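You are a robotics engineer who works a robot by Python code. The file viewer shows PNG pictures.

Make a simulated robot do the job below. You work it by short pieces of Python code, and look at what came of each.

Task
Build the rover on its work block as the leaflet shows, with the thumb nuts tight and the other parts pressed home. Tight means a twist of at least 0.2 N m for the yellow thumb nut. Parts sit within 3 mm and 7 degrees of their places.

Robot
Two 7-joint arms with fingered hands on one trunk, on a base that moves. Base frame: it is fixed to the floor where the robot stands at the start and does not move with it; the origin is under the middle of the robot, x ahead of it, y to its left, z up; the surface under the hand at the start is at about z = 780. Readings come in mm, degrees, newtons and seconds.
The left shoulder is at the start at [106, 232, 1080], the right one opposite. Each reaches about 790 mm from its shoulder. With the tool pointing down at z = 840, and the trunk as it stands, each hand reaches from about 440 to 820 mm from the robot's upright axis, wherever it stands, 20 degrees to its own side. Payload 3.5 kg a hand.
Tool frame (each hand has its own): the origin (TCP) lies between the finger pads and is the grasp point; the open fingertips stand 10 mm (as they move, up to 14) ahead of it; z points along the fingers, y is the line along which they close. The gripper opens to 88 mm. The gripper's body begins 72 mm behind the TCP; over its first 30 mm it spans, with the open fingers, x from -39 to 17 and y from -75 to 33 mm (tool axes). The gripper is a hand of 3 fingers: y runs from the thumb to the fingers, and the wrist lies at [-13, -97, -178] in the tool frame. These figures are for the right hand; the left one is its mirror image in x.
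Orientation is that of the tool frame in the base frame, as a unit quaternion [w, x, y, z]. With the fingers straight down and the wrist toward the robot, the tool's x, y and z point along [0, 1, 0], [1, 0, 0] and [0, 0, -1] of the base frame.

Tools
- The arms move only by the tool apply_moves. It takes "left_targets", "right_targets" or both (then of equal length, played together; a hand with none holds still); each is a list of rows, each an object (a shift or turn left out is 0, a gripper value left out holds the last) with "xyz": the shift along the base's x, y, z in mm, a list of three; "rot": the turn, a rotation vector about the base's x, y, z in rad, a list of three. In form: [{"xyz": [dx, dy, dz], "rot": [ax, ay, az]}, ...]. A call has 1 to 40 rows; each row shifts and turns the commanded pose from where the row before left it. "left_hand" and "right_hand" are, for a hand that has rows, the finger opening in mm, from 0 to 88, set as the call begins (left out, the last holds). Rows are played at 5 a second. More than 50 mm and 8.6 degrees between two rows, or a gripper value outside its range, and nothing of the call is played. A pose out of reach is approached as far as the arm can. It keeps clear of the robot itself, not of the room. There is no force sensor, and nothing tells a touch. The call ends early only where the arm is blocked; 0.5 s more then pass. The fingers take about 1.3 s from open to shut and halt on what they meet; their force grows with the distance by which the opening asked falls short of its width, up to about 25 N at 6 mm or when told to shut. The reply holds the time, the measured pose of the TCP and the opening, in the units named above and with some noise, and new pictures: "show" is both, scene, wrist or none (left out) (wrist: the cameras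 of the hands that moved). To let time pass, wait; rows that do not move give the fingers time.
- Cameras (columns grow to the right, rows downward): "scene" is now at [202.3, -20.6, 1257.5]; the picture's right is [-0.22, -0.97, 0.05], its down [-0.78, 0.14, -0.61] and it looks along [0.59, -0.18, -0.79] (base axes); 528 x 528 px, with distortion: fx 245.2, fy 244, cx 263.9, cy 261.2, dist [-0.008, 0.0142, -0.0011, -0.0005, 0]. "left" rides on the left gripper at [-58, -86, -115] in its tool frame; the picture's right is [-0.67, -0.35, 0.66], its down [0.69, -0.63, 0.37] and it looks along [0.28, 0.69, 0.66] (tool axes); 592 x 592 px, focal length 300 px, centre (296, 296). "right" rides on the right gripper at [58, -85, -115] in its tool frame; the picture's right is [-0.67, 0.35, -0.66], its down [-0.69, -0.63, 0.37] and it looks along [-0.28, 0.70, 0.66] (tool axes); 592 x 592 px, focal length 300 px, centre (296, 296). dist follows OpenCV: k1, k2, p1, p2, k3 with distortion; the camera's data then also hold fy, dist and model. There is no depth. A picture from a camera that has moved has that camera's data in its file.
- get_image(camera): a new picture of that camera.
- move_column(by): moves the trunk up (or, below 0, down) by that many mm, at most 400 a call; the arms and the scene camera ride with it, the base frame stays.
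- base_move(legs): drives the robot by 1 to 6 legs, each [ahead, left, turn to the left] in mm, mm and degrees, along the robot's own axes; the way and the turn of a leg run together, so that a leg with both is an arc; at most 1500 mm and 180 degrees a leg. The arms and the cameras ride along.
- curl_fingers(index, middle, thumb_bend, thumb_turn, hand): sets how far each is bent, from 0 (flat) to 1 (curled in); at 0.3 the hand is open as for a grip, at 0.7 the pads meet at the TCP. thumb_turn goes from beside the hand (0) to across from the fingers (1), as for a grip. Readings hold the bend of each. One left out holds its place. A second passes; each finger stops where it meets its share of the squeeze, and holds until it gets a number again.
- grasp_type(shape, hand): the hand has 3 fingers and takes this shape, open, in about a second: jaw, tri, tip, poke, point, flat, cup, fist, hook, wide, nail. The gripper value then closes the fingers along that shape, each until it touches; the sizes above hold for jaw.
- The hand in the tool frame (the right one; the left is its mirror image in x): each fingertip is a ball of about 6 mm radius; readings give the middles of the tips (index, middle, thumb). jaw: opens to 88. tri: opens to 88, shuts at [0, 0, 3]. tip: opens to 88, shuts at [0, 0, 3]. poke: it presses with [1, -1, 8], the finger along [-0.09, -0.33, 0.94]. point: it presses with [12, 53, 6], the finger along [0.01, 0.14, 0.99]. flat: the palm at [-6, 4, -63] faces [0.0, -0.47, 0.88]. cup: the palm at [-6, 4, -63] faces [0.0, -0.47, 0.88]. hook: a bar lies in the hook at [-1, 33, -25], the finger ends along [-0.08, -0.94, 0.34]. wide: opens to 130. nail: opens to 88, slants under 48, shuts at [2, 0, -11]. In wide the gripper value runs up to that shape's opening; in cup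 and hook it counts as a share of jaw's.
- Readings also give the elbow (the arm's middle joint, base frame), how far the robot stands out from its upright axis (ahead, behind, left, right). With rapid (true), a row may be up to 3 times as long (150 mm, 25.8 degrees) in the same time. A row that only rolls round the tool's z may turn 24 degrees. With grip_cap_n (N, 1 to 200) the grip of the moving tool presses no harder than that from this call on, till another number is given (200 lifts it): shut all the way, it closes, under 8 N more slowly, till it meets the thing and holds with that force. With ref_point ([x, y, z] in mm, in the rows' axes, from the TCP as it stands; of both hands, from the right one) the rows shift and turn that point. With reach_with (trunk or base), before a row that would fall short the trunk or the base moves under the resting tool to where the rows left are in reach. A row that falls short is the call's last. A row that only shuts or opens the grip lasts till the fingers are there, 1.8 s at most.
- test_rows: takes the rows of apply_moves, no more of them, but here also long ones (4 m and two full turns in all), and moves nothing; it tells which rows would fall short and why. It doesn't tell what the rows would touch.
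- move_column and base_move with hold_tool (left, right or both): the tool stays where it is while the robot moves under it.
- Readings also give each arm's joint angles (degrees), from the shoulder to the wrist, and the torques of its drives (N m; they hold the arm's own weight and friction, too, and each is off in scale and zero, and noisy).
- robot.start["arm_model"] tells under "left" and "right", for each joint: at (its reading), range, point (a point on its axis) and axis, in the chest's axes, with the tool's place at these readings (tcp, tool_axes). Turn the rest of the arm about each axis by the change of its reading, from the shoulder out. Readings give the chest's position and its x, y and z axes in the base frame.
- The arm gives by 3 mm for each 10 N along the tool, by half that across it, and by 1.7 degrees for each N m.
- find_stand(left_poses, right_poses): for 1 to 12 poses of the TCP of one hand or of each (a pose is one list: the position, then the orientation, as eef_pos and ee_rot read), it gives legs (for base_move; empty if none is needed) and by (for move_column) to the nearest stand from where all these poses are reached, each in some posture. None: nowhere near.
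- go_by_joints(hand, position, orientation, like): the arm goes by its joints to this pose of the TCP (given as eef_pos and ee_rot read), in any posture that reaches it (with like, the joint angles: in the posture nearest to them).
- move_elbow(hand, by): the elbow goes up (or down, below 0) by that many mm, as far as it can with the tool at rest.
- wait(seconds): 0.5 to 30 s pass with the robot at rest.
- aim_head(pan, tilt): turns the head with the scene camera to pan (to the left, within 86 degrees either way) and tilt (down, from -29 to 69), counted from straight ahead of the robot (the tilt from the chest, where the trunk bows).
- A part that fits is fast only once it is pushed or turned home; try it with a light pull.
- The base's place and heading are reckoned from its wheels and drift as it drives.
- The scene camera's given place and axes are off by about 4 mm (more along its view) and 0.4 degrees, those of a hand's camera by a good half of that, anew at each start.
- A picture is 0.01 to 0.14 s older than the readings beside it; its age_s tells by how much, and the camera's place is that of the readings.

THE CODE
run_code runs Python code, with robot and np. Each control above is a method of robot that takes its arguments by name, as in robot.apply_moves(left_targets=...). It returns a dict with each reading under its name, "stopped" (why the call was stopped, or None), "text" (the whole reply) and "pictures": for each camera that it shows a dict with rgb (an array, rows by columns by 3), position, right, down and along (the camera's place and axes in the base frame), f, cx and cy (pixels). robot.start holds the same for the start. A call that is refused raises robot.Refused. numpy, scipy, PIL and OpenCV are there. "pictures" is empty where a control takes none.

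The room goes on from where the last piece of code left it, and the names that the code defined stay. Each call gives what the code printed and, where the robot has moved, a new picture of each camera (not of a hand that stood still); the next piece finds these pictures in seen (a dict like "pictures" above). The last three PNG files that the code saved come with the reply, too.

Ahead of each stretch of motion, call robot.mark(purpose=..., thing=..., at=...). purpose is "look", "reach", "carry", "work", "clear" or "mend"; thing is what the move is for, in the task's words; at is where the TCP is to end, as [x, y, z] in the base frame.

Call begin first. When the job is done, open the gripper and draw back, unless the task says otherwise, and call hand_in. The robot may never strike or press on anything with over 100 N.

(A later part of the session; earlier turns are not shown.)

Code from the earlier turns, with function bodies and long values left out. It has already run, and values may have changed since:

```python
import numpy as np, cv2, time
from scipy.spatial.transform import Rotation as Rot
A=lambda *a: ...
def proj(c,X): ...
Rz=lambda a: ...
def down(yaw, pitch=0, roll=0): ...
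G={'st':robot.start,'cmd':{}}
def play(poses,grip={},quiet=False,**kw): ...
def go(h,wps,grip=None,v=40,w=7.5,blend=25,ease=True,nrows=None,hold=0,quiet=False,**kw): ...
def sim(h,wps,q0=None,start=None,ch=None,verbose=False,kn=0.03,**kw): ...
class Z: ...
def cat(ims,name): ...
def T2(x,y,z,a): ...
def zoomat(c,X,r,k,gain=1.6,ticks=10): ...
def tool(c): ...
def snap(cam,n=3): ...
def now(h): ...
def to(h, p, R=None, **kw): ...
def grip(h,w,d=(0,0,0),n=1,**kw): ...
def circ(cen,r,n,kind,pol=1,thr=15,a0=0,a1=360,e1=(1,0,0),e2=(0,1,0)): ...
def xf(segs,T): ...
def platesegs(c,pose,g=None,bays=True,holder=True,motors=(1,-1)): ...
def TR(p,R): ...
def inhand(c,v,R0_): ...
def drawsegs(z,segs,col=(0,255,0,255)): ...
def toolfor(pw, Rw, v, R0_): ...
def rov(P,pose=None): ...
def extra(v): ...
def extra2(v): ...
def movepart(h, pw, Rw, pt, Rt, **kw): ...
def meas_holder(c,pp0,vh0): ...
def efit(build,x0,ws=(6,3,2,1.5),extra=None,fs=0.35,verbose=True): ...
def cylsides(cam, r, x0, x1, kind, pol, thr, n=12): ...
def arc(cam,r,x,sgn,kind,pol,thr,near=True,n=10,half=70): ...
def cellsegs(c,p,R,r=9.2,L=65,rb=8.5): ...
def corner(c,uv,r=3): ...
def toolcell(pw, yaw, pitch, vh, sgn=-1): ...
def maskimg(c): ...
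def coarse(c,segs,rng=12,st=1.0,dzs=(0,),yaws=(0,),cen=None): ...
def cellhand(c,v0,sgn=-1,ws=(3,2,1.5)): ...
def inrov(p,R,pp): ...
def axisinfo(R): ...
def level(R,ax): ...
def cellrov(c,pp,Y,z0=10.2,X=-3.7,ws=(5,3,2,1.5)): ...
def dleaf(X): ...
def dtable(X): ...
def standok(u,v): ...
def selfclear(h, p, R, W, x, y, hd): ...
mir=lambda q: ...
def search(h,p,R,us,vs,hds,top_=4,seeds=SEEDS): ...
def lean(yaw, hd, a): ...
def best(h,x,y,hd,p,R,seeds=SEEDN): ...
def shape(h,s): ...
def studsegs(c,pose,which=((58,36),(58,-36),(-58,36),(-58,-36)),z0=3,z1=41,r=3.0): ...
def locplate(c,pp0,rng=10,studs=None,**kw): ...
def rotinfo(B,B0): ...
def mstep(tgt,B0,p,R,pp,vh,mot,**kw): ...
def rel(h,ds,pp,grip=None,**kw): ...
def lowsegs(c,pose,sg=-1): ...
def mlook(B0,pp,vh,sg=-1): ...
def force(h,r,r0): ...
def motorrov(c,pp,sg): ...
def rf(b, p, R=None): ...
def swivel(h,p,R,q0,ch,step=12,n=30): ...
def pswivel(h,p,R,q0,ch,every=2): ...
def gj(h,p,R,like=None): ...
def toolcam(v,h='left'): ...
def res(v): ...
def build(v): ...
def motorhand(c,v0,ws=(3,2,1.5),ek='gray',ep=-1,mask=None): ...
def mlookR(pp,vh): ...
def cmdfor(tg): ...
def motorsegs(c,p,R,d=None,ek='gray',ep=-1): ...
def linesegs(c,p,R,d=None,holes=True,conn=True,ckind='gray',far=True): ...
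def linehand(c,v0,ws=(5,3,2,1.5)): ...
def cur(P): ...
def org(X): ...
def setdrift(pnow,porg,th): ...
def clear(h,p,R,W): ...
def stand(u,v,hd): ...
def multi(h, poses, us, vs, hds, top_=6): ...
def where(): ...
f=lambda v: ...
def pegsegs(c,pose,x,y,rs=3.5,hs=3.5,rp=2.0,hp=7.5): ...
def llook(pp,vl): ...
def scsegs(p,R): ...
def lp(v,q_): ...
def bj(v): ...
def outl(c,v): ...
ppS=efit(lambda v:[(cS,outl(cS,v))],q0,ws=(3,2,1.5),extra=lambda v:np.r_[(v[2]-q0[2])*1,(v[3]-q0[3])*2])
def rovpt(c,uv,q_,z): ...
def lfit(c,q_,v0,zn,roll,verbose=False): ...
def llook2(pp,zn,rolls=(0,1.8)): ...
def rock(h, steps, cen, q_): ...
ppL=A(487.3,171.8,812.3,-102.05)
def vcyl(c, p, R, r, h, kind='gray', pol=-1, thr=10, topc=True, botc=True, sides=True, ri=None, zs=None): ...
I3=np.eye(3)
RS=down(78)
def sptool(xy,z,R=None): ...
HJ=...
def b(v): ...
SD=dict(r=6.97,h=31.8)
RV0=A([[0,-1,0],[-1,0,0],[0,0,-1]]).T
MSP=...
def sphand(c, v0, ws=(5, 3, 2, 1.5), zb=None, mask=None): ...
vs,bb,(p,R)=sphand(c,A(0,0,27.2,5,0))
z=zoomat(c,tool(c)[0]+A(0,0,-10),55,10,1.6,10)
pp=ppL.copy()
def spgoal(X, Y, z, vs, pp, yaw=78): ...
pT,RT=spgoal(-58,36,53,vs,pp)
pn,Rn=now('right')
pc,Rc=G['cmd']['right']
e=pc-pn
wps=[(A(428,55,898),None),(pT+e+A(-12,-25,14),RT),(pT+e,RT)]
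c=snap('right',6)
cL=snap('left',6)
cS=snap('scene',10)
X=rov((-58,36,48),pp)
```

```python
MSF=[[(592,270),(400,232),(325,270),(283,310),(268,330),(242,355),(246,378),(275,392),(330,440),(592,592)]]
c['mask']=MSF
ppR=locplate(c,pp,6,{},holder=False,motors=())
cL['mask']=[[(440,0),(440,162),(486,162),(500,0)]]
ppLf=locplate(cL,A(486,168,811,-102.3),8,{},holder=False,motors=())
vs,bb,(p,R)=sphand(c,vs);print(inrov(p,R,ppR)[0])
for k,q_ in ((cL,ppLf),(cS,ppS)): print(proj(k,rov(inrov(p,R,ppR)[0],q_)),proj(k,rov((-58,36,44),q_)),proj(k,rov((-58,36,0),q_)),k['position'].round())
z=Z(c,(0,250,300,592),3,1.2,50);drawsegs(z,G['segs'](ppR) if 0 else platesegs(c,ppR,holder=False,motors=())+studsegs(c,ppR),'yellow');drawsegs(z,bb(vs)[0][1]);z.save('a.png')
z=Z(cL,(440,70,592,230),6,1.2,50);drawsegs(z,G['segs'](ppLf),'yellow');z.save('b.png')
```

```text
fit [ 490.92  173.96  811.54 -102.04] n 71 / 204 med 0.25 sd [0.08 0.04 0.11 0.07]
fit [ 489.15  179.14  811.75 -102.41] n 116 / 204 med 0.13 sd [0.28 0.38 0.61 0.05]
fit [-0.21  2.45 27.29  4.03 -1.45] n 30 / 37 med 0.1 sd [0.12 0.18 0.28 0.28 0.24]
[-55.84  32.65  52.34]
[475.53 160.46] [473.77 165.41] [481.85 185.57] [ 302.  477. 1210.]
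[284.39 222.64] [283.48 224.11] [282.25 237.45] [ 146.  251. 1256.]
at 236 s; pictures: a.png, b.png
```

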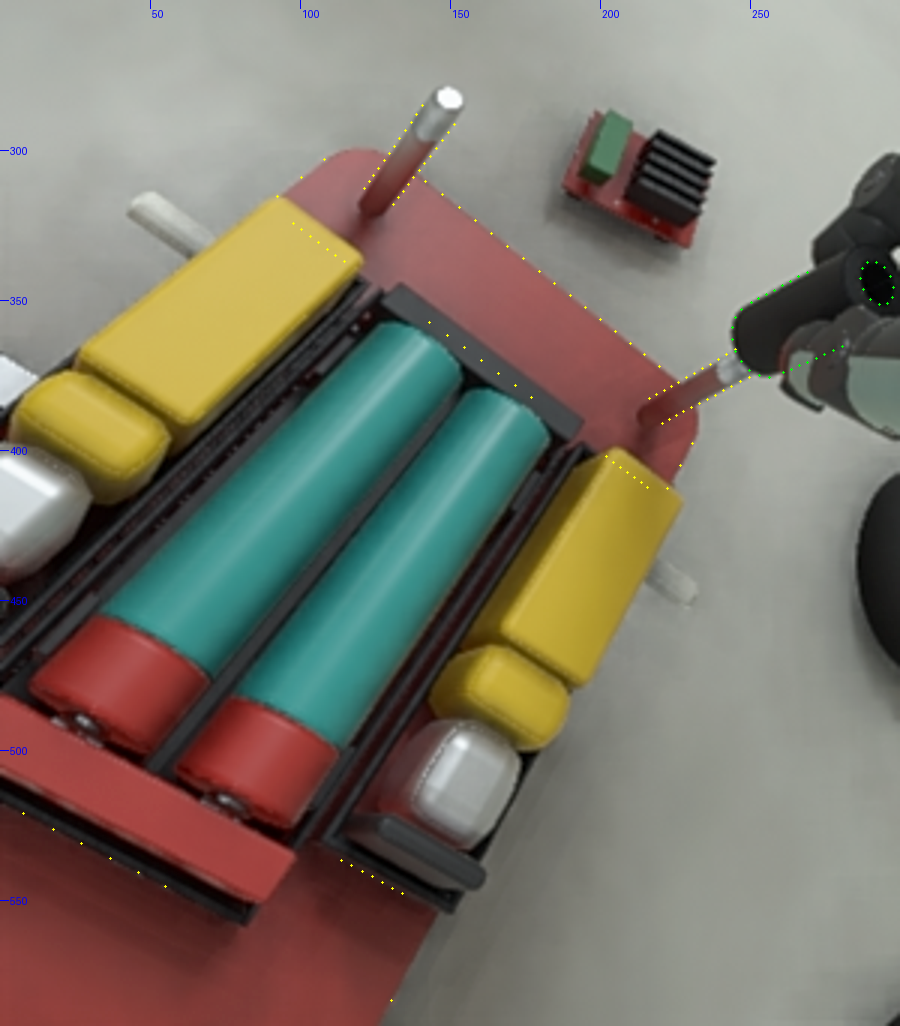

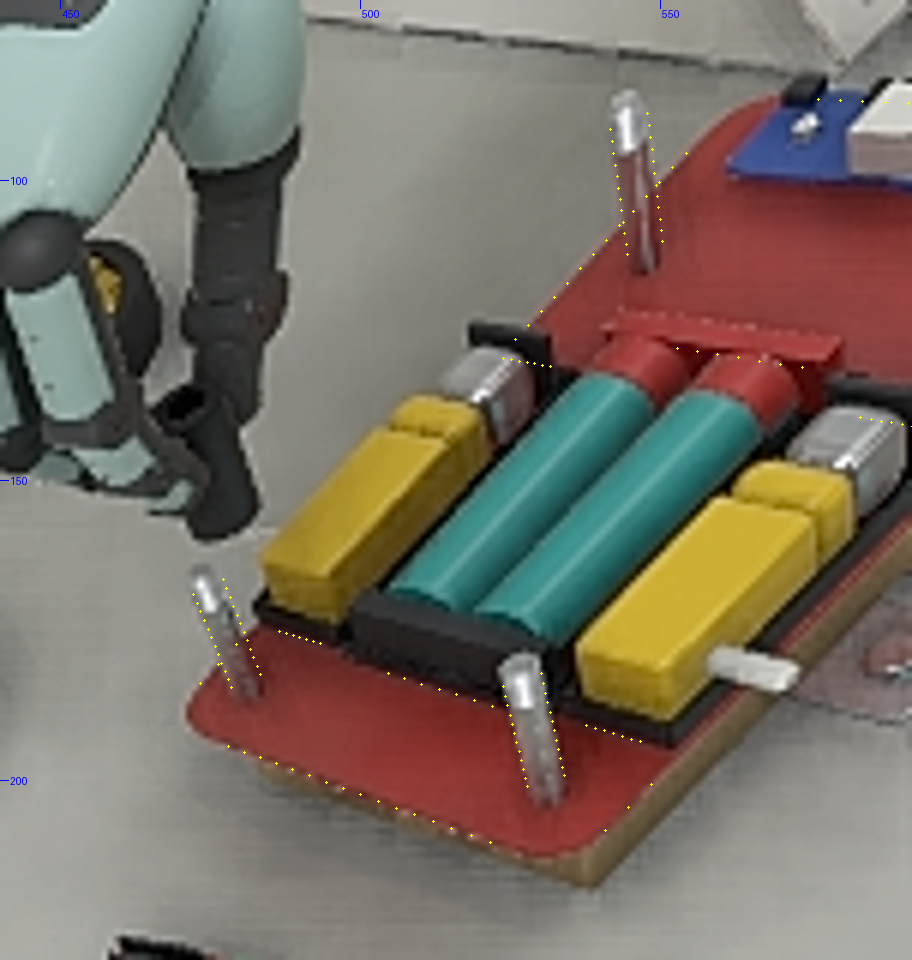

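```python
def spw(v,q_): return rov(v[:3],q_),Rz(q_[3])@Rot.from_rotvec(np.radians([v[3],v[4],0])).as_matrix()
def spsegs(k,v,q_,top=True,zs=(0,12),side=None):
    p,R=spw(v,q_);S=vcyl(k,p,R,SD['r'],SD['h'],topc=False,zs=zs)
    if top: S+=xf([circ((0,0,SD['h']),3.6,12,'gray',-1,6)],TR(p,R))
    return S
def nomask(k,m=[]):
    k2=dict(k);k2['mask']=m;return k2
cS['mask']=[[(270,190),(270,226),(300,226),(400,200),(400,100)]]
ppS=efit(lambda v:[(cS,platesegs(cS,v,bays=False))],ppS,ws=(4,3,2,1.5),extra=lambda v:np.r_[(v[2]-825.9)*1])
cR2=nomask(c,MSP);cL2=nomask(cL,[[(440,100),(440,158),(470,158),(476,150),(472,143),(465,138)]]);cS2=nomask(cS,[[(265,200),(265,221),(284,221),(284,200)]])
bj=lambda v:[(cR2,spsegs(cR2,v,ppR,zs=(0,20))),(cL2,spsegs(cL2,v,ppLf,zs=(0,16))),(cS2,spsegs(cS2,v,ppS,top=False))]
v=efit(bj,A(-53,31,56.5,0,0),ws=(3,2,1.5))
ims=[]
for (k,s),r_,kk,q_ in zip(bj(v),(50,28,22),(6,10.5,13.5),(ppR,ppLf,ppS)):
    z=zoomat(k,rov((-58,36,48),q_),r_,kk,1.5,10);drawsegs(z,s);drawsegs(z,studsegs(k,q_,((-58,36),))+xf([circ((-58,36,44),3,12,'gray')],T2(*q_)),'yellow');ims.append(z.im)
cat(ims,'a.png')
p,R=spw(v,ppR);pt,Rt=tool(c);print('in hand',(Rt.T@(p-pt)).round(2),'axis',(Rt.T@R[:,2]).round(3),'contact centre',(Rt.T@(p+R[:,2]*21-pt)).round(1))
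```

```text
fit [ 479.28  170.13  825.83 -102.62] n 50 / 66 med 0.08 sd [0.32 0.2  0.29 0.2 ]
fit [-52.83  31.4   56.93  -0.41   3.34] n 76 / 99 med 0.22 sd [0.1  0.08 0.12 0.24 0.24]
in hand [ 1.29 -0.12 22.51] axis [ 0.05  0.03 -1.  ] contact centre [2.3 0.6 1.5]
at 236 s; pictures: a.png
```

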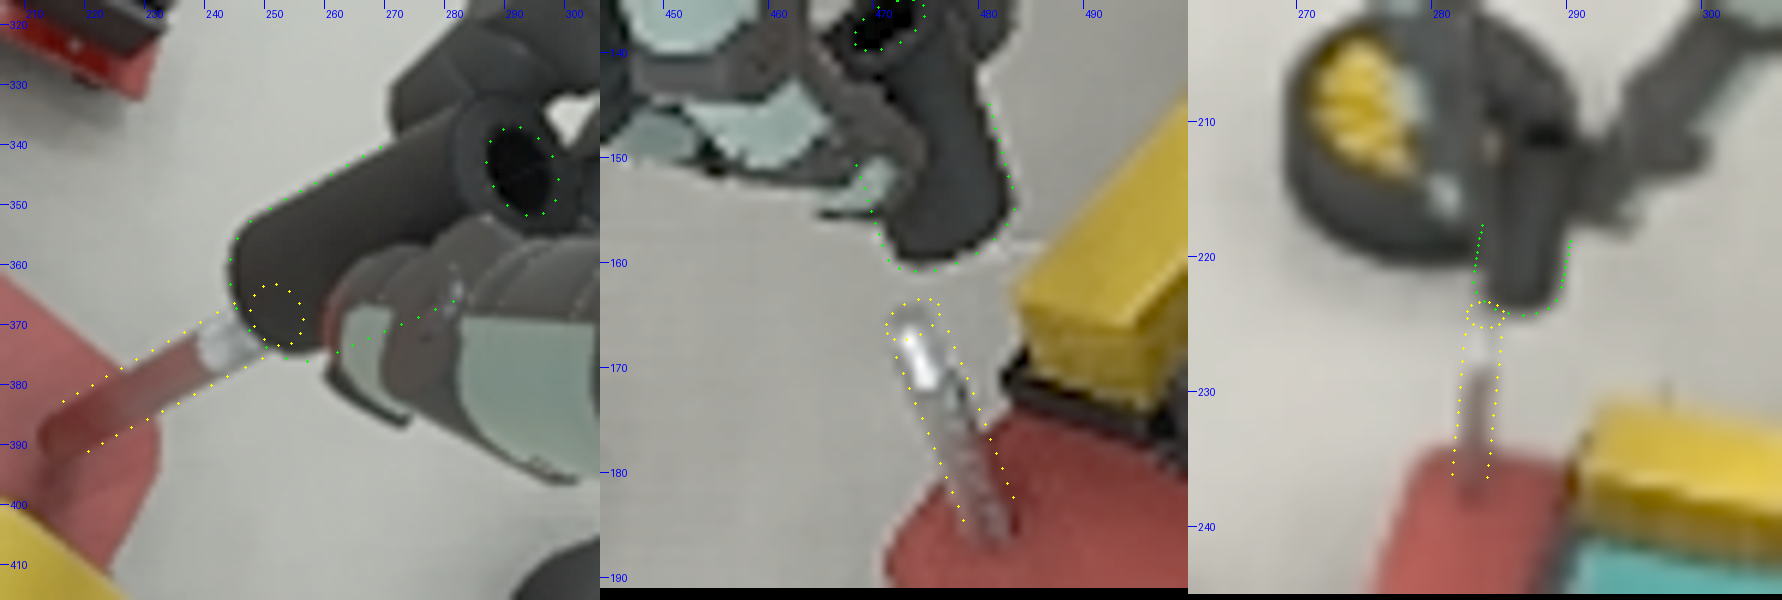

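```python
SD=dict(r=6.75,h=30.8)
PPS={'right':ppR,'left':ppLf,'scene':ppS}
STUDS=[(58,36),(58,-36),(-58,36),(-58,-36)];DONE=[]
def refit(k,cam,X,Y,rng=3):
    q_=PPS[cam];free=tuple(s for s in STUDS if s not in DONE)
    def segs(v):
        S=platesegs(k,v,bays=(cam!='scene'),holder=False,motors=())
        if cam!='scene' and free: S+=studsegs(k,v,free,z0=3,z1=30,r=2.8)
        return S
    k.pop('_camloc',None)
    if cam=='right':
        d,a,s=coarse(k,segs(q_),rng+2,1.0,(0,),(0,),q_[:3]);q_=q_+np.r_[d,0]
    z0={'right':811.8,'left':811.7,'scene':825.8}[cam];a0=PPS[cam][3]
    q_=efit(lambda v:[(k,segs(v))],q_,ws=(3,2,1.5),extra=lambda v:np.r_[(v[2]-z0)*(0.5 if cam=='right' else 2),(v[3]-a0)*2],verbose=False)
    PPS[cam]=q_;return q_
def spmeasure(X,Y,v0,use=('right','left','scene'),zsL=(0,12)):
    ks={'right':snap('right',6),'left':snap('left',6),'scene':snap('scene',10)}
    ks['right']['mask']=MSF
    for cam in ks:
        if cam!='right': ks[cam]['mask']=[]
        refit(ks[cam],cam,X,Y)
    k2={'right':nomask(ks['right'],MSP),'left':nomask(ks['left']),'scene':nomask(ks['scene'])}
    def bj(v):
        o={'right':lambda:spsegs(k2['right'],v,PPS['right'],zs=(0,20)),'left':lambda:spsegs(k2['left'],v,PPS['left'],top=False,zs=zsL),'scene':lambda:spsegs(k2['scene'],v,PPS['scene'],top=False,zs=(0,10))}
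        return [(k2[n],o[n]()) for n in use]
    # start from the in-hand guess
    vs_,bb,(p,R)=sphand(ks['right'],v0,ws=(4,2,1.5));a,B=inrov(p,R,PPS['right']);z_=B[:,2]
    v=efit(bj,np.r_[a,-np.degrees(z_[1]),np.degrees(z_[0])],ws=(3,2,1.5))
    print('single',a,'n',[int(e[2].sum()) for e in G['E']],{n:PPS[n].round(1).tolist() for n in PPS})
    ims=[]
    for n,r_,kk in (('right',50,6),('left',28,10.5),('scene',22,13.5)):
        k=ks[n];q_=PPS[n];z=zoomat(k,rov((X,Y,50),q_),r_,kk,1.5,10);drawsegs(z,spsegs(k,v,q_));drawsegs(z,studsegs(k,q_,((X,Y),),z1=40)+xf([circ((X,Y,44),3,12,'gray')],T2(*q_)),'yellow');ims.append(z.im)
    cat(ims,'a.png');G['ks']=ks
    p,R=spw(v,PPS['right']);pt,Rt=tool(ks['right']);ax=Rt.T@R[:,2];vs_=np.r_[Rt.T@(p-pt),np.degrees(ax[1]),-np.degrees(ax[0])];print('in hand',vs_.round(2))
    return v,vs_
def spmove(v,tgt,**kw):
    q_=PPS['right'];p,R=spw(v,q_);return movepart('right',p,R,rov(tgt,q_),Rz(q_[3]),**kw)
vs=A(1.29,-0.12,22.5,1.7,-2.9)
spmove(v,(-58,36,47.5),v=8)
v,vs=spmeasure(-58,36,vs)
```

```text
Traceback (most recent call last):
  File "code182", line 40, in <module>
    spmove(v,(-58,36,47.5),v=8)
    ~~~~~~^^^^^^^^^^^^^^^^^^^^^
TypeError: spmove() got multiple values for argument 'v'
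at 236 s; pictures: none, as the robot has not moved
```

```python
def spmove(w,tgt,**kw):
    q_=PPS['right'];p,R=spw(w,q_);return movepart('right',p,R,rov(tgt,q_),Rz(q_[3]),**kw)
spmove(v,(-58,36,47.5),v=8)
v,vs=spmeasure(-58,36,vs)
```

```text
t=237.1 right p=[540.9 221.4 881.8] ypr=[78.   2.1  2.6] err=[ 0.3 -2.  -0.1] rerr=[ 0.3 -0.   0.1] w=1.5 q=[82, 42, -51, 78, 118, -80, -6] stop=None
fit [ 1.66 -0.3  22.73  3.95 -1.59] n 30 / 37 med 0.16 sd [0.12 0.18 0.29 0.29 0.24]
fit [-56.95  35.8   48.08  -0.76  -1.62] n 78 / 87 med 0.2 sd [0.08 0.07 0.14 0.24 0.29]
single [-57.23  35.89  47.59] n [30, 24, 24] {'right': [491.3, 174.0, 811.6, -102.1], 'left': [489.4, 179.3, 811.7, -102.3], 'scene': [479.4, 170.1, 825.8, -102.6]}
in hand [ 1.77 -0.56 22.24  3.69 -1.86]
at 237 s; pictures: scene, right, a.png
```

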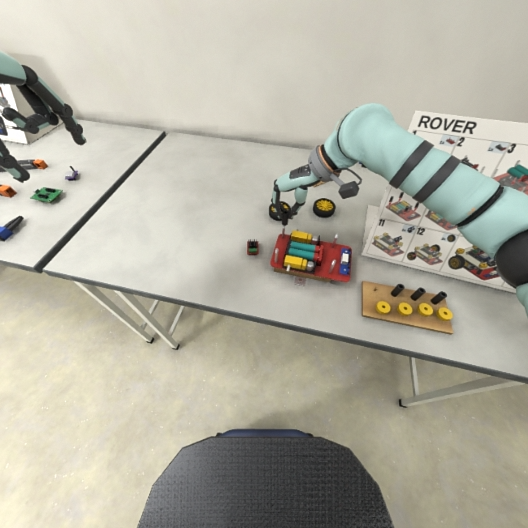

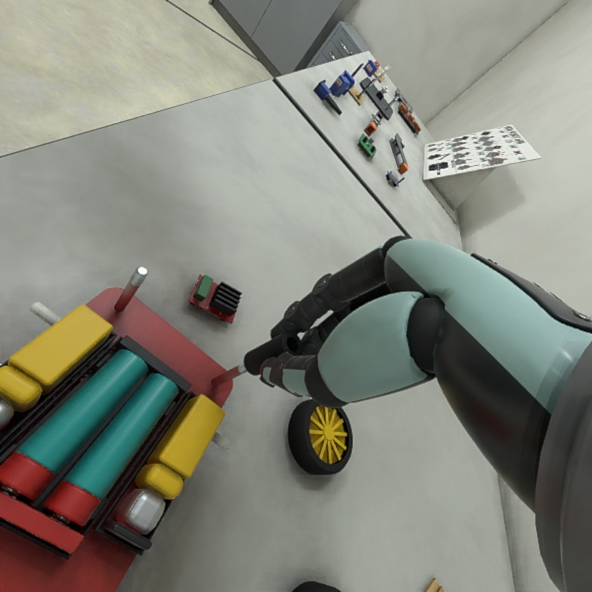

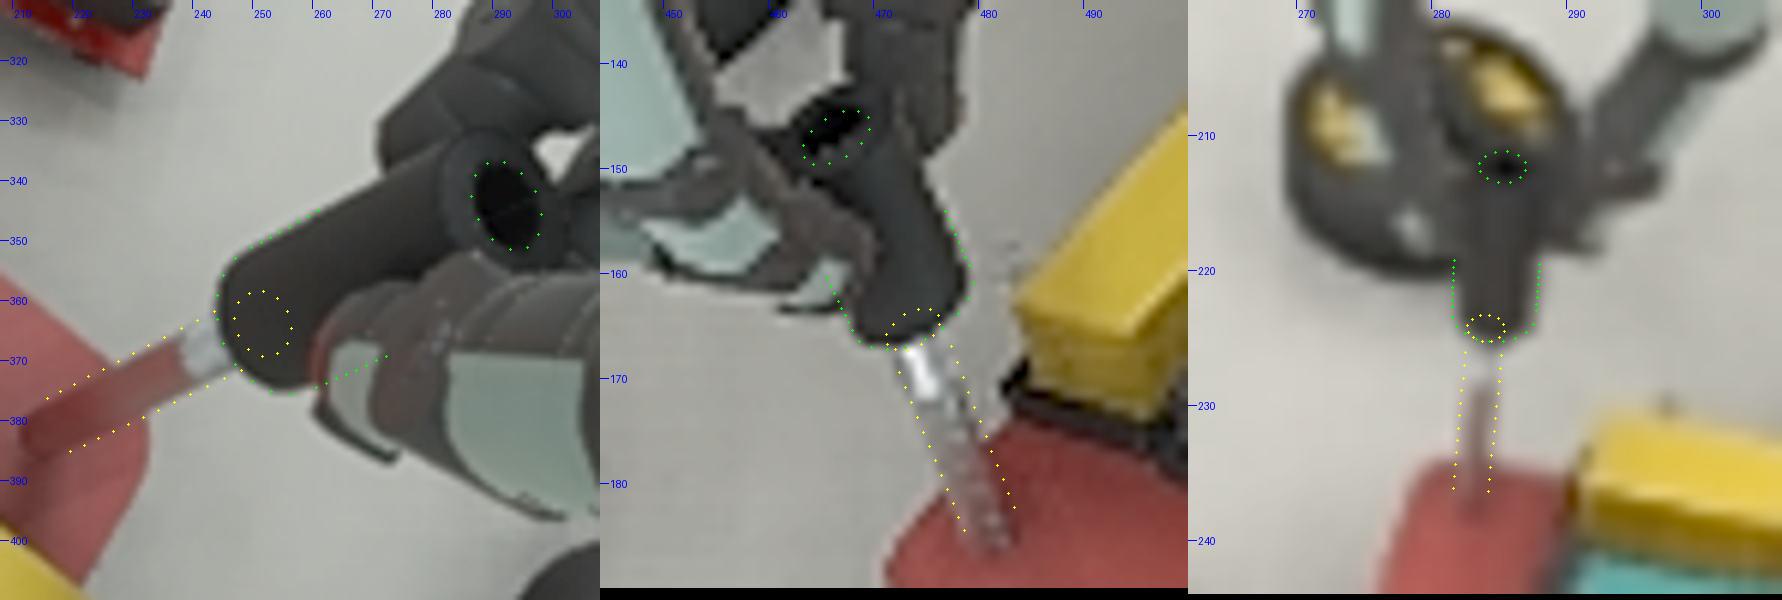

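```python
r0=G['st'];pp=PPS['right']
rel('right',[(-0.9,0.3,-1.5),(-0.9,0.3,-4),(-0.9,0.3,-8)],pp)
print(force('right',G['st'],r0))
v,vs=spmeasure(-58,36,vs)
```

```text
t=238.0 right p=[541.1 222.9 872.9] ypr=[78.   2.   2.6] err=[ 0.1 -1.3 -1. ] rerr=[ 0.2 -0.1  0.1] w=2.3 q=[81, 41, -51, 77, 117, -79, -7] stop=None
[-0.8 -0.2 -0.3]
fit [ 2.28 -0.71 22.47  4.71 -1.2 ] n 30 / 37 med 0.16 sd [0.12 0.19 0.29 0.31 0.25]
fit [-58.29  36.18  40.23  -1.1   -2.46] n 80 / 87 med 0.17 sd [0.08 0.07 0.14 0.24 0.31]
single [-58.43  36.17  39.95] n [30, 25, 25] {'right': [490.3, 174.1, 810.6, -102.0], 'left': [489.4, 179.3, 811.7, -102.2], 'scene': [479.2, 170.2, 825.8, -102.6]}
in hand [ 2.29 -0.84 22.18  4.5  -1.48]
at 238 s; pictures: scene, right, a.png
```

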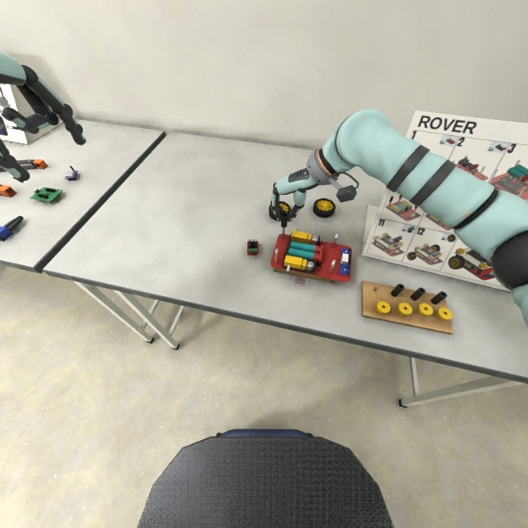

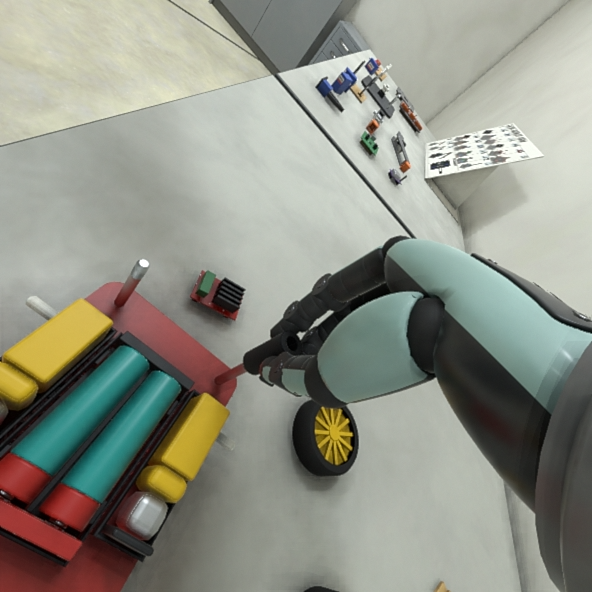

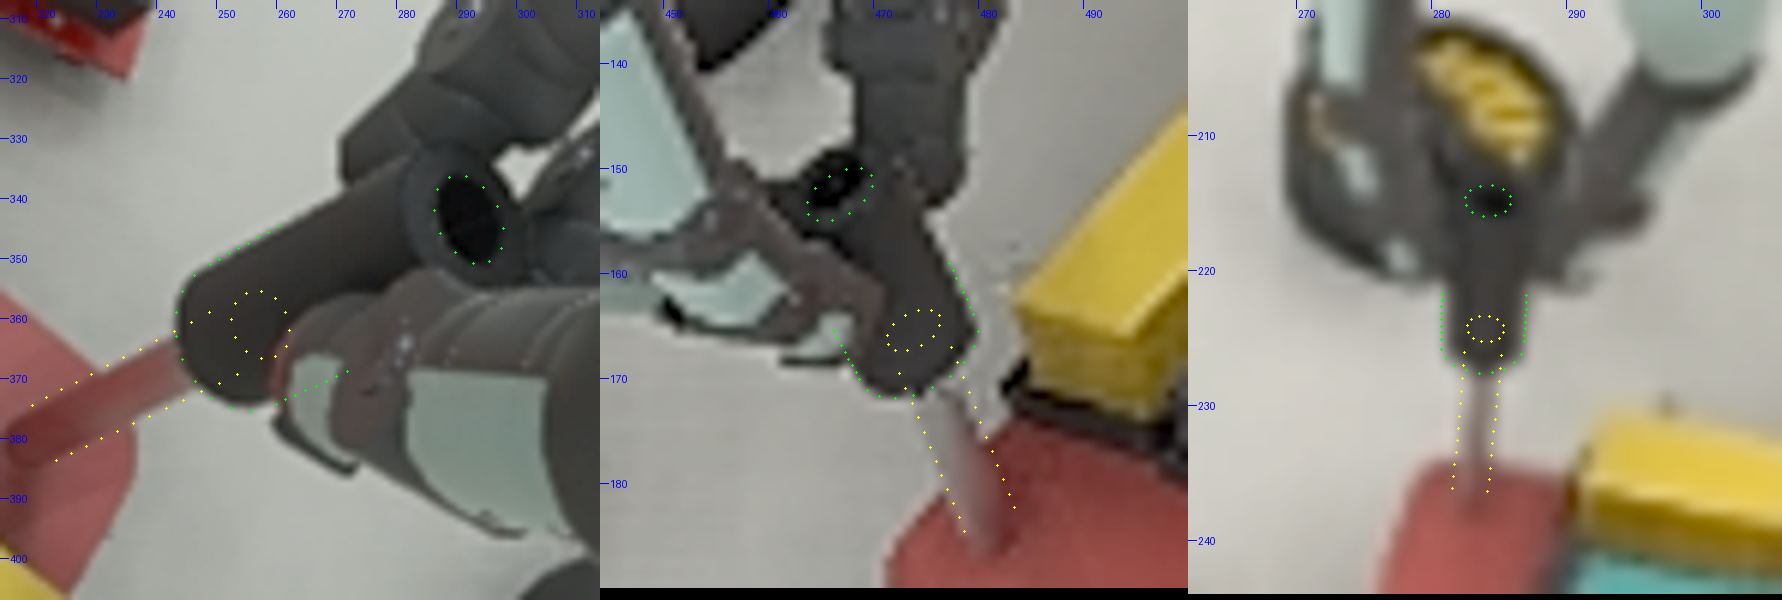

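```python
q_=PPS['right'];p,R=spw(v,q_);pn,Rn=now('right');pc,Rc=G['cmd']['right'];D=Rz(q_[3])@R.T
def cmdsp(t): return (pc+rov(t,q_)+D@(pn-p)-pn,D@Rc)
play({'right':[cmdsp((-58,36,z)) for z in (37,30,21,13,10)]})
print(force('right',G['st'],r0))
robot.mark(purpose='clear',thing='spacer',at=[541,223,885])
grip('right',25,n=2)
DONE.append((-58,36))
robot.mark(purpose='reach',thing='spacer',at=[408,-13,814])
pc,Rc=G['cmd']['right']
SP=[A(414.8,25.0),A(407.3,-14.2),A(399.9,-53.4),A(392.5,-92.6)];ZS=819.5
wps=[(pc+A(0,0,46),None),(sptool(SP[1],885)+A(25,55,0),RS),(sptool(SP[1],840)+A(1,2.5,0),RS)]
sim('right',wps)
go('right',wps,v=36,blend=14)
c=snap('right',5);c['mask']=HJ
def spfind(c,xy):
    w=efit(lambda w:[(c,vcyl(c,(w[0],w[1],w[2]-SD['h']),I3,SD['r'],SD['h']))],np.r_[xy,ZS],ws=(6,4,2,1.5),extra=lambda w:np.r_[(w[2]-ZS)*0.3])
    z=zoomat(c,(w[0],w[1],805),45,8,1.4,10);drawsegs(z,vcyl(c,(w[0],w[1],w[2]-SD['h']),I3,SD['r'],SD['h']));z.save('a.png');return w
w=spfind(c,SP[1])
cL=snap('left',4);Z(cL,(440,70,592,230),5,1.2,50).save('b.png')
```

```text
t=239.3 right p=[540.  223.4 844.2] ypr=[78.2  4.5  1.5] err=[-0.2  0.3  0.4] rerr=[ 0.2 -0.   0.2] w=2.2 q=[76, 41, -50, 79, 113, -74, -12] stop=None
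[-1.1  0.  -0.4]
t=240.9 right p=[540.1 223.5 844.5] ypr=[78.1  4.5  1.5] err=[-0.1  0.4  0.8] rerr=[ 0.2 -0.   0.2] w=25.3 q=[76, 41, -50, 79, 113, -74, -12] stop=None
tips [[5.4, 19.2, 4.0], [-10.1, 18.1, 2.6], [-0.3, -19.4, 1.3]]
sim right rows 10 ok True clear leaf/wall/table [104. 401. 105.] jointmargin 32 q [ 40.  82. -28. 112. 128. -72. -26.] elbow [ 159. -268. 1025.]
t=243.6 right p=[405.  -14.4 840.1] ypr=[77.9  0.1  0.1] err=[-1.6 -2.2  0.1] rerr=[ 0.1  0.  -0.1] w=25.3 q=[43, 86, -33, 113, 130, -68, -29] stop=None
fit [406.13 -11.86 820.43] n 39 / 39 med 0.09 sd [0.21 0.2  0.38]
at 244 s; pictures: scene, right, a.png, b.png
```

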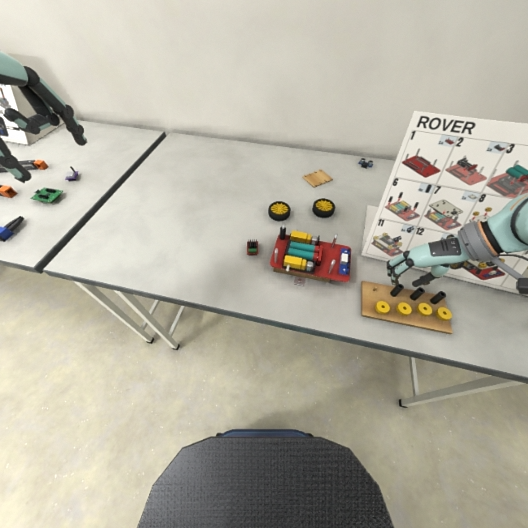

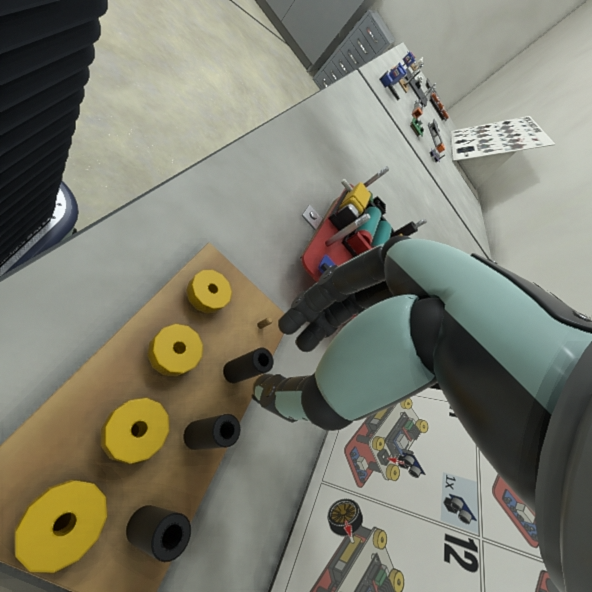

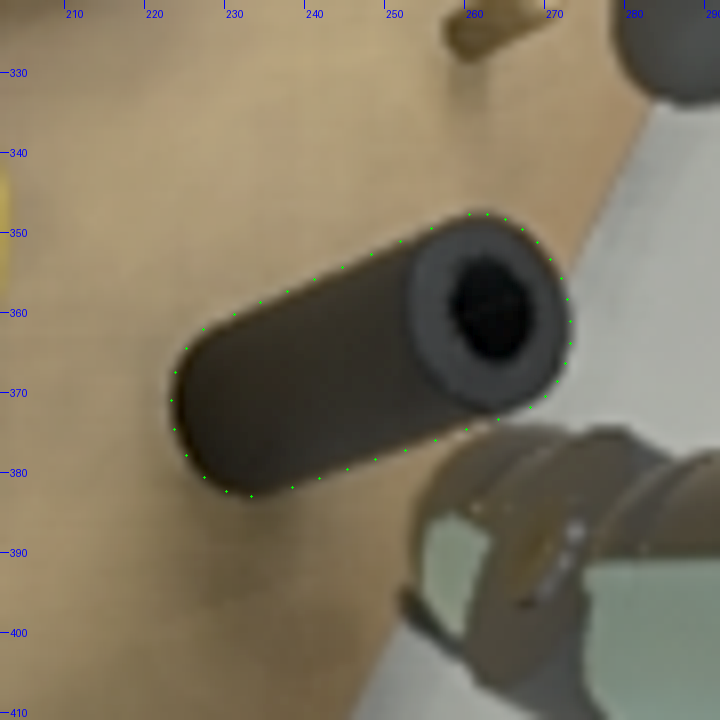

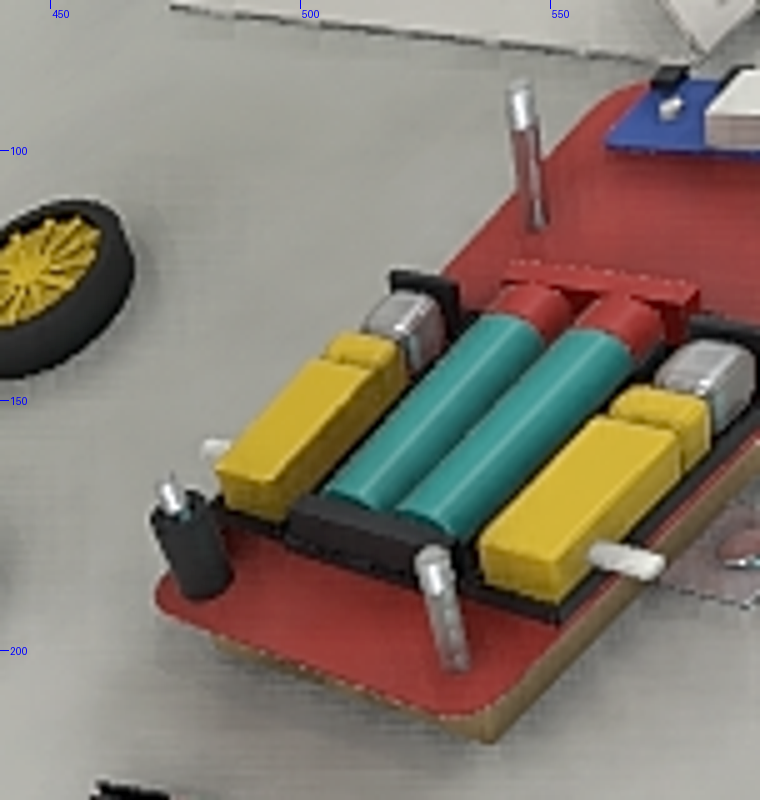

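```python
def sppick(w,X,Y):
    global ZS
    to('right',A(w[0],w[1],w[2]-7.5)-RS@A(-1.0,0.5,0),RS,v=14)
    grip('right',0,grip_cap_n=8)
    robot.mark(purpose='carry',thing='spacer',at=[float(x) for x in rov((X,Y,32),PPS['right'])])
    pc,Rc=G['cmd']['right']
    play({'right':[(pc+A(0,0,k),Rc) for k in (5,14,26,42)]})
    c=snap('right',6);print(G['st']['right_fingertips'])
    vs,bb,(p,R)=sphand(c,A(0.5,0,23.3,2,0),ws=(7,4,2,1.5))
    z=zoomat(c,tool(c)[0]+A(0,0,-10),55,8,1.6,10);drawsegs(z,bb(vs)[0][1]);z.save('a.png');return vs
vs=sppick(w,-58,-36)
```

```text
t=244.7 right p=[407.4 -14.3 812.7] ypr=[77.9  0.1  0.1] err=[ 0.7 -4.4 -0.1] rerr=[ 0.3  0.1 -0.1] w=25.3 q=[41, 83, -35, 112, 127, -66, -30] stop=None
t=246.0 right p=[407.4 -14.1 812.6] ypr=[78.   0.1  0.1] err=[ 0.7 -4.2 -0.2] rerr=[ 0.3  0.1 -0.1] w=6.1 q=[42, 83, -35, 112, 127, -66, -30] stop=None
tips [[4.8, 8.0, 4.4], [-10.2, 3.8, 3.3], [-0.6, -13.9, 2.2]]
t=247.3 right p=[406.7 -13.2 856.2] ypr=[77.9  0.2  0.1] err=[ 0.  -3.2  1.4] rerr=[ 0.4  0.1 -0.1] w=4.7 q=[45, 86, -33, 113, 132, -69, -27] stop=None
[[6.0, 7.6, 4.8], [-9.2, 3.7, 2.7], [0.1, -12.4, 1.2]]
fit [-0.45 -2.49 23.42  4.35 -3.67] n 27 / 37 med 0.08 sd [0.12 0.17 0.29 0.33 0.23]
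at 247 s; pictures: scene, right, a.png
```

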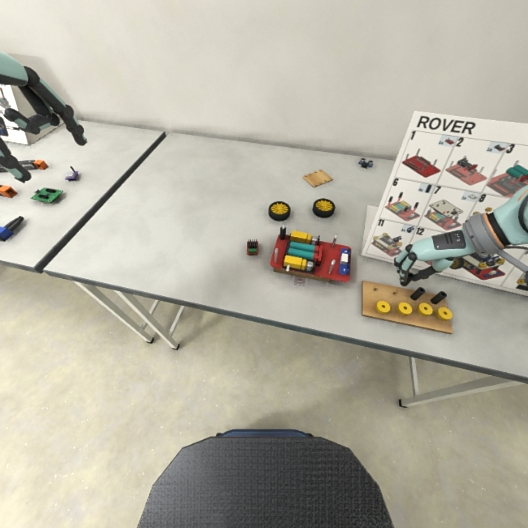

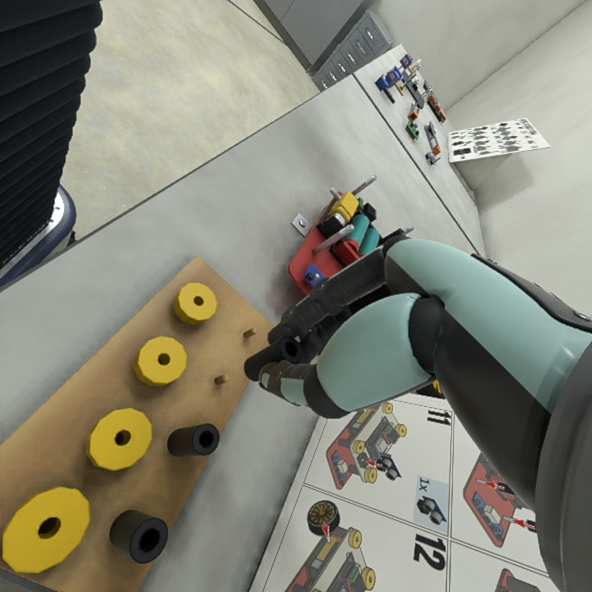

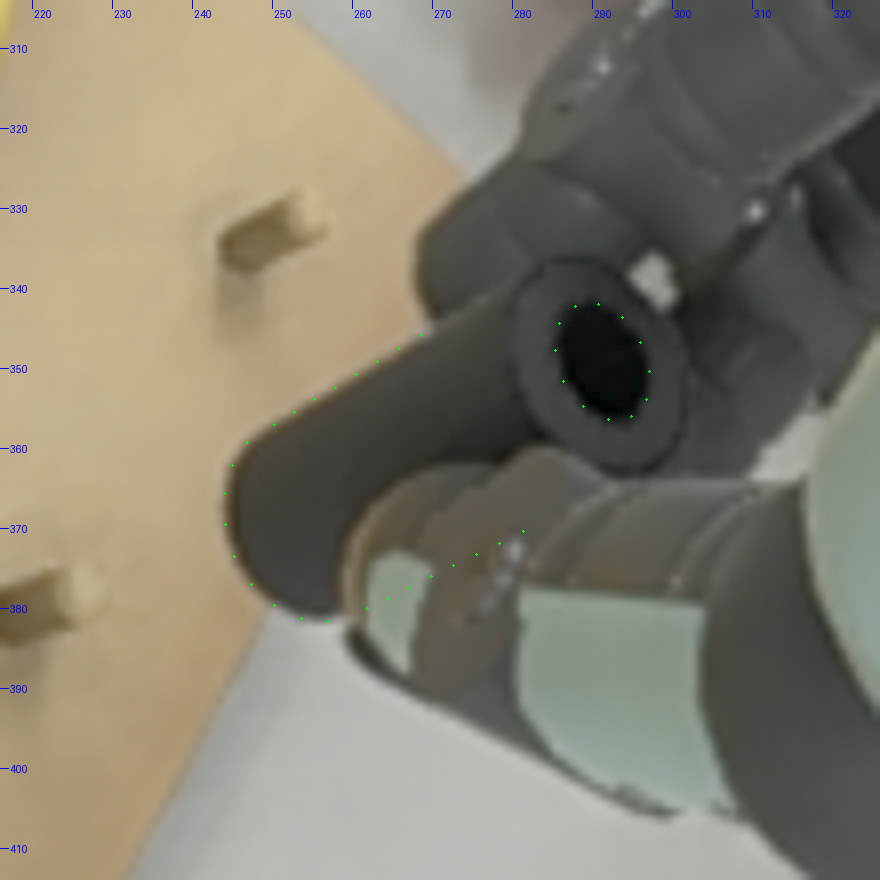

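```python
MSP0=[list(MSP[0])];MSF0=[list(MSF[0])]
def setmask(vs):
    global MSP,MSF
    c=snap('right',1);p,R=inhand(c,np.r_[vs,0],RV0);d=proj(c,p+R[:,2]*SD['h'])-A(292,344)
    sh=lambda M:[[(x+d[0],y+d[1]) if x<325 else (x,y) for x,y in M[0]]]
    MSP=sh(MSP0);MSF=sh(MSF0)
def spcarry(vs,X,Y,via,e=(0,1.2,0)):
    setmask(vs)
    pT,RT=spgoal(X,Y,49.5,vs,PPS['right']);e=A(e)
    d=A(via)[:2]-pT[:2];d/=np.linalg.norm(d)
    wps=[(A(via),None),(pT+e+np.r_[d*18,16],RT),(pT+e,RT)]
    sim('right',wps);go('right',wps,v=32,blend=14)
    return spmeasure(X,Y,vs)
PPS['right']=A(489.8,173.5,811.7,-102.05)
v,vs=spcarry(vs,-58,-36,(415,30,897))
```

```text
sim right rows 9 ok True clear leaf/wall/table [121. 468. 132.] jointmargin 29 q [ 76.  46. -50.  98. 111. -75.   6.] elbow [ 320. -113.  997.]
t=250.0 right p=[466.6 236.2 886.1] ypr=[77.8  4.4  3.9] err=[-1.3 -3.2  1.4] rerr=[ 0.1  0.2 -0.1] w=5.3 q=[78, 48, -51, 99, 112, -74, 6] stop=None
fit [-0.64 -2.54 23.48  4.83 -4.6 ] n 28 / 37 med 0.08 sd [0.12 0.17 0.28 0.29 0.22]
fit [-55.56 -35.06  50.86   0.89  -0.4 ] n 68 / 87 med 0.16 sd [0.09 0.07 0.15 0.22 0.28]
single [-55.69 -35.07  50.67] n [28, 15, 25] {'right': [488.2, 173.9, 811.8, -102.0], 'left': [490.4, 177.3, 811.7, -102.3], 'scene': [479.2, 170.5, 825.8, -102.6]}
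in hand [-0.63 -2.65 23.29  4.75 -4.74]
at 250 s; pictures: scene, right, a.png
```

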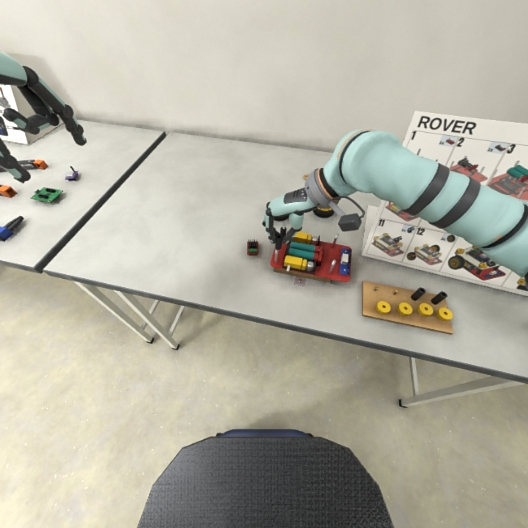

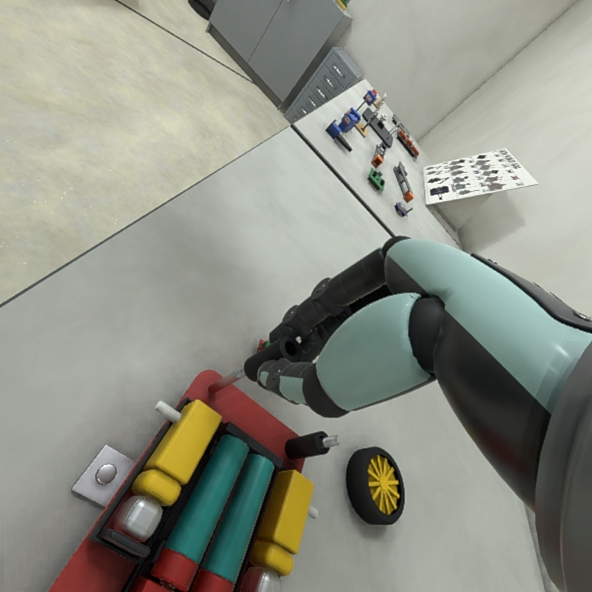

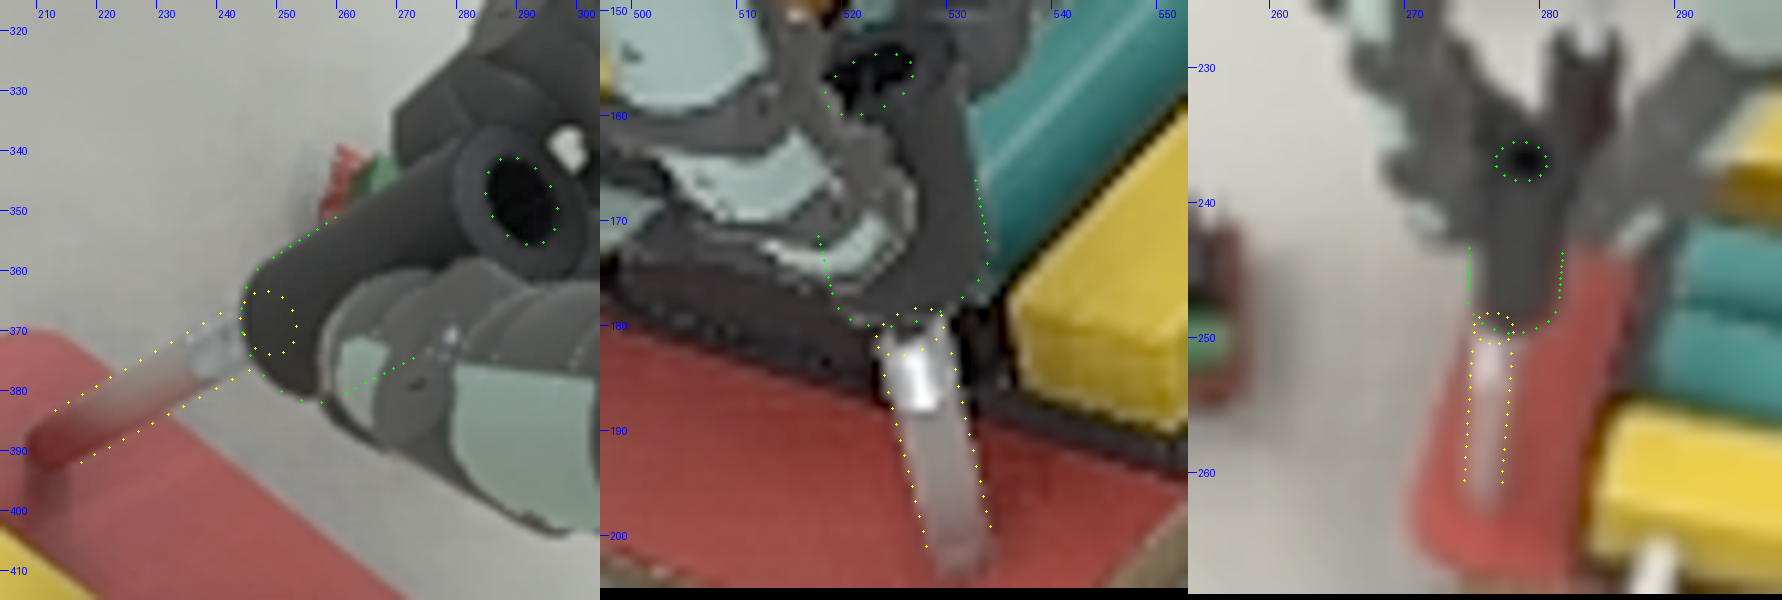

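```python
spmove(v,(-58.2,-36,46.3),v=4)
v,vs=spmeasure(-58,-36,vs);r0=G['st']
```

```text
t=250.9 right p=[466.7 240.3 878.5] ypr=[77.7  4.7  4.6] err=[-1.1 -1.6 -1.6] rerr=[-0.1  0.1 -0.1] w=5.3 q=[77, 47, -51, 98, 112, -73, 6] stop=None
fit [-0.58 -2.63 23.37  4.76 -4.48] n 27 / 37 med 0.07 sd [0.12 0.18 0.29 0.29 0.23]
fit [-58.44 -35.43  45.09   0.26   0.23] n 61 / 87 med 0.16 sd [0.11 0.08 0.18 0.22 0.28]
single [-58.96 -35.26  44.27] n [27, 9, 25] {'right': [487.5, 174.9, 810.8, -102.0], 'left': [490.2, 177.5, 811.7, -102.4], 'scene': [479.4, 170.4, 825.8, -102.7]}
in hand [-0.35 -3.09 22.53  4.42 -4.87]
at 251 s; pictures: scene, right, a.png
```

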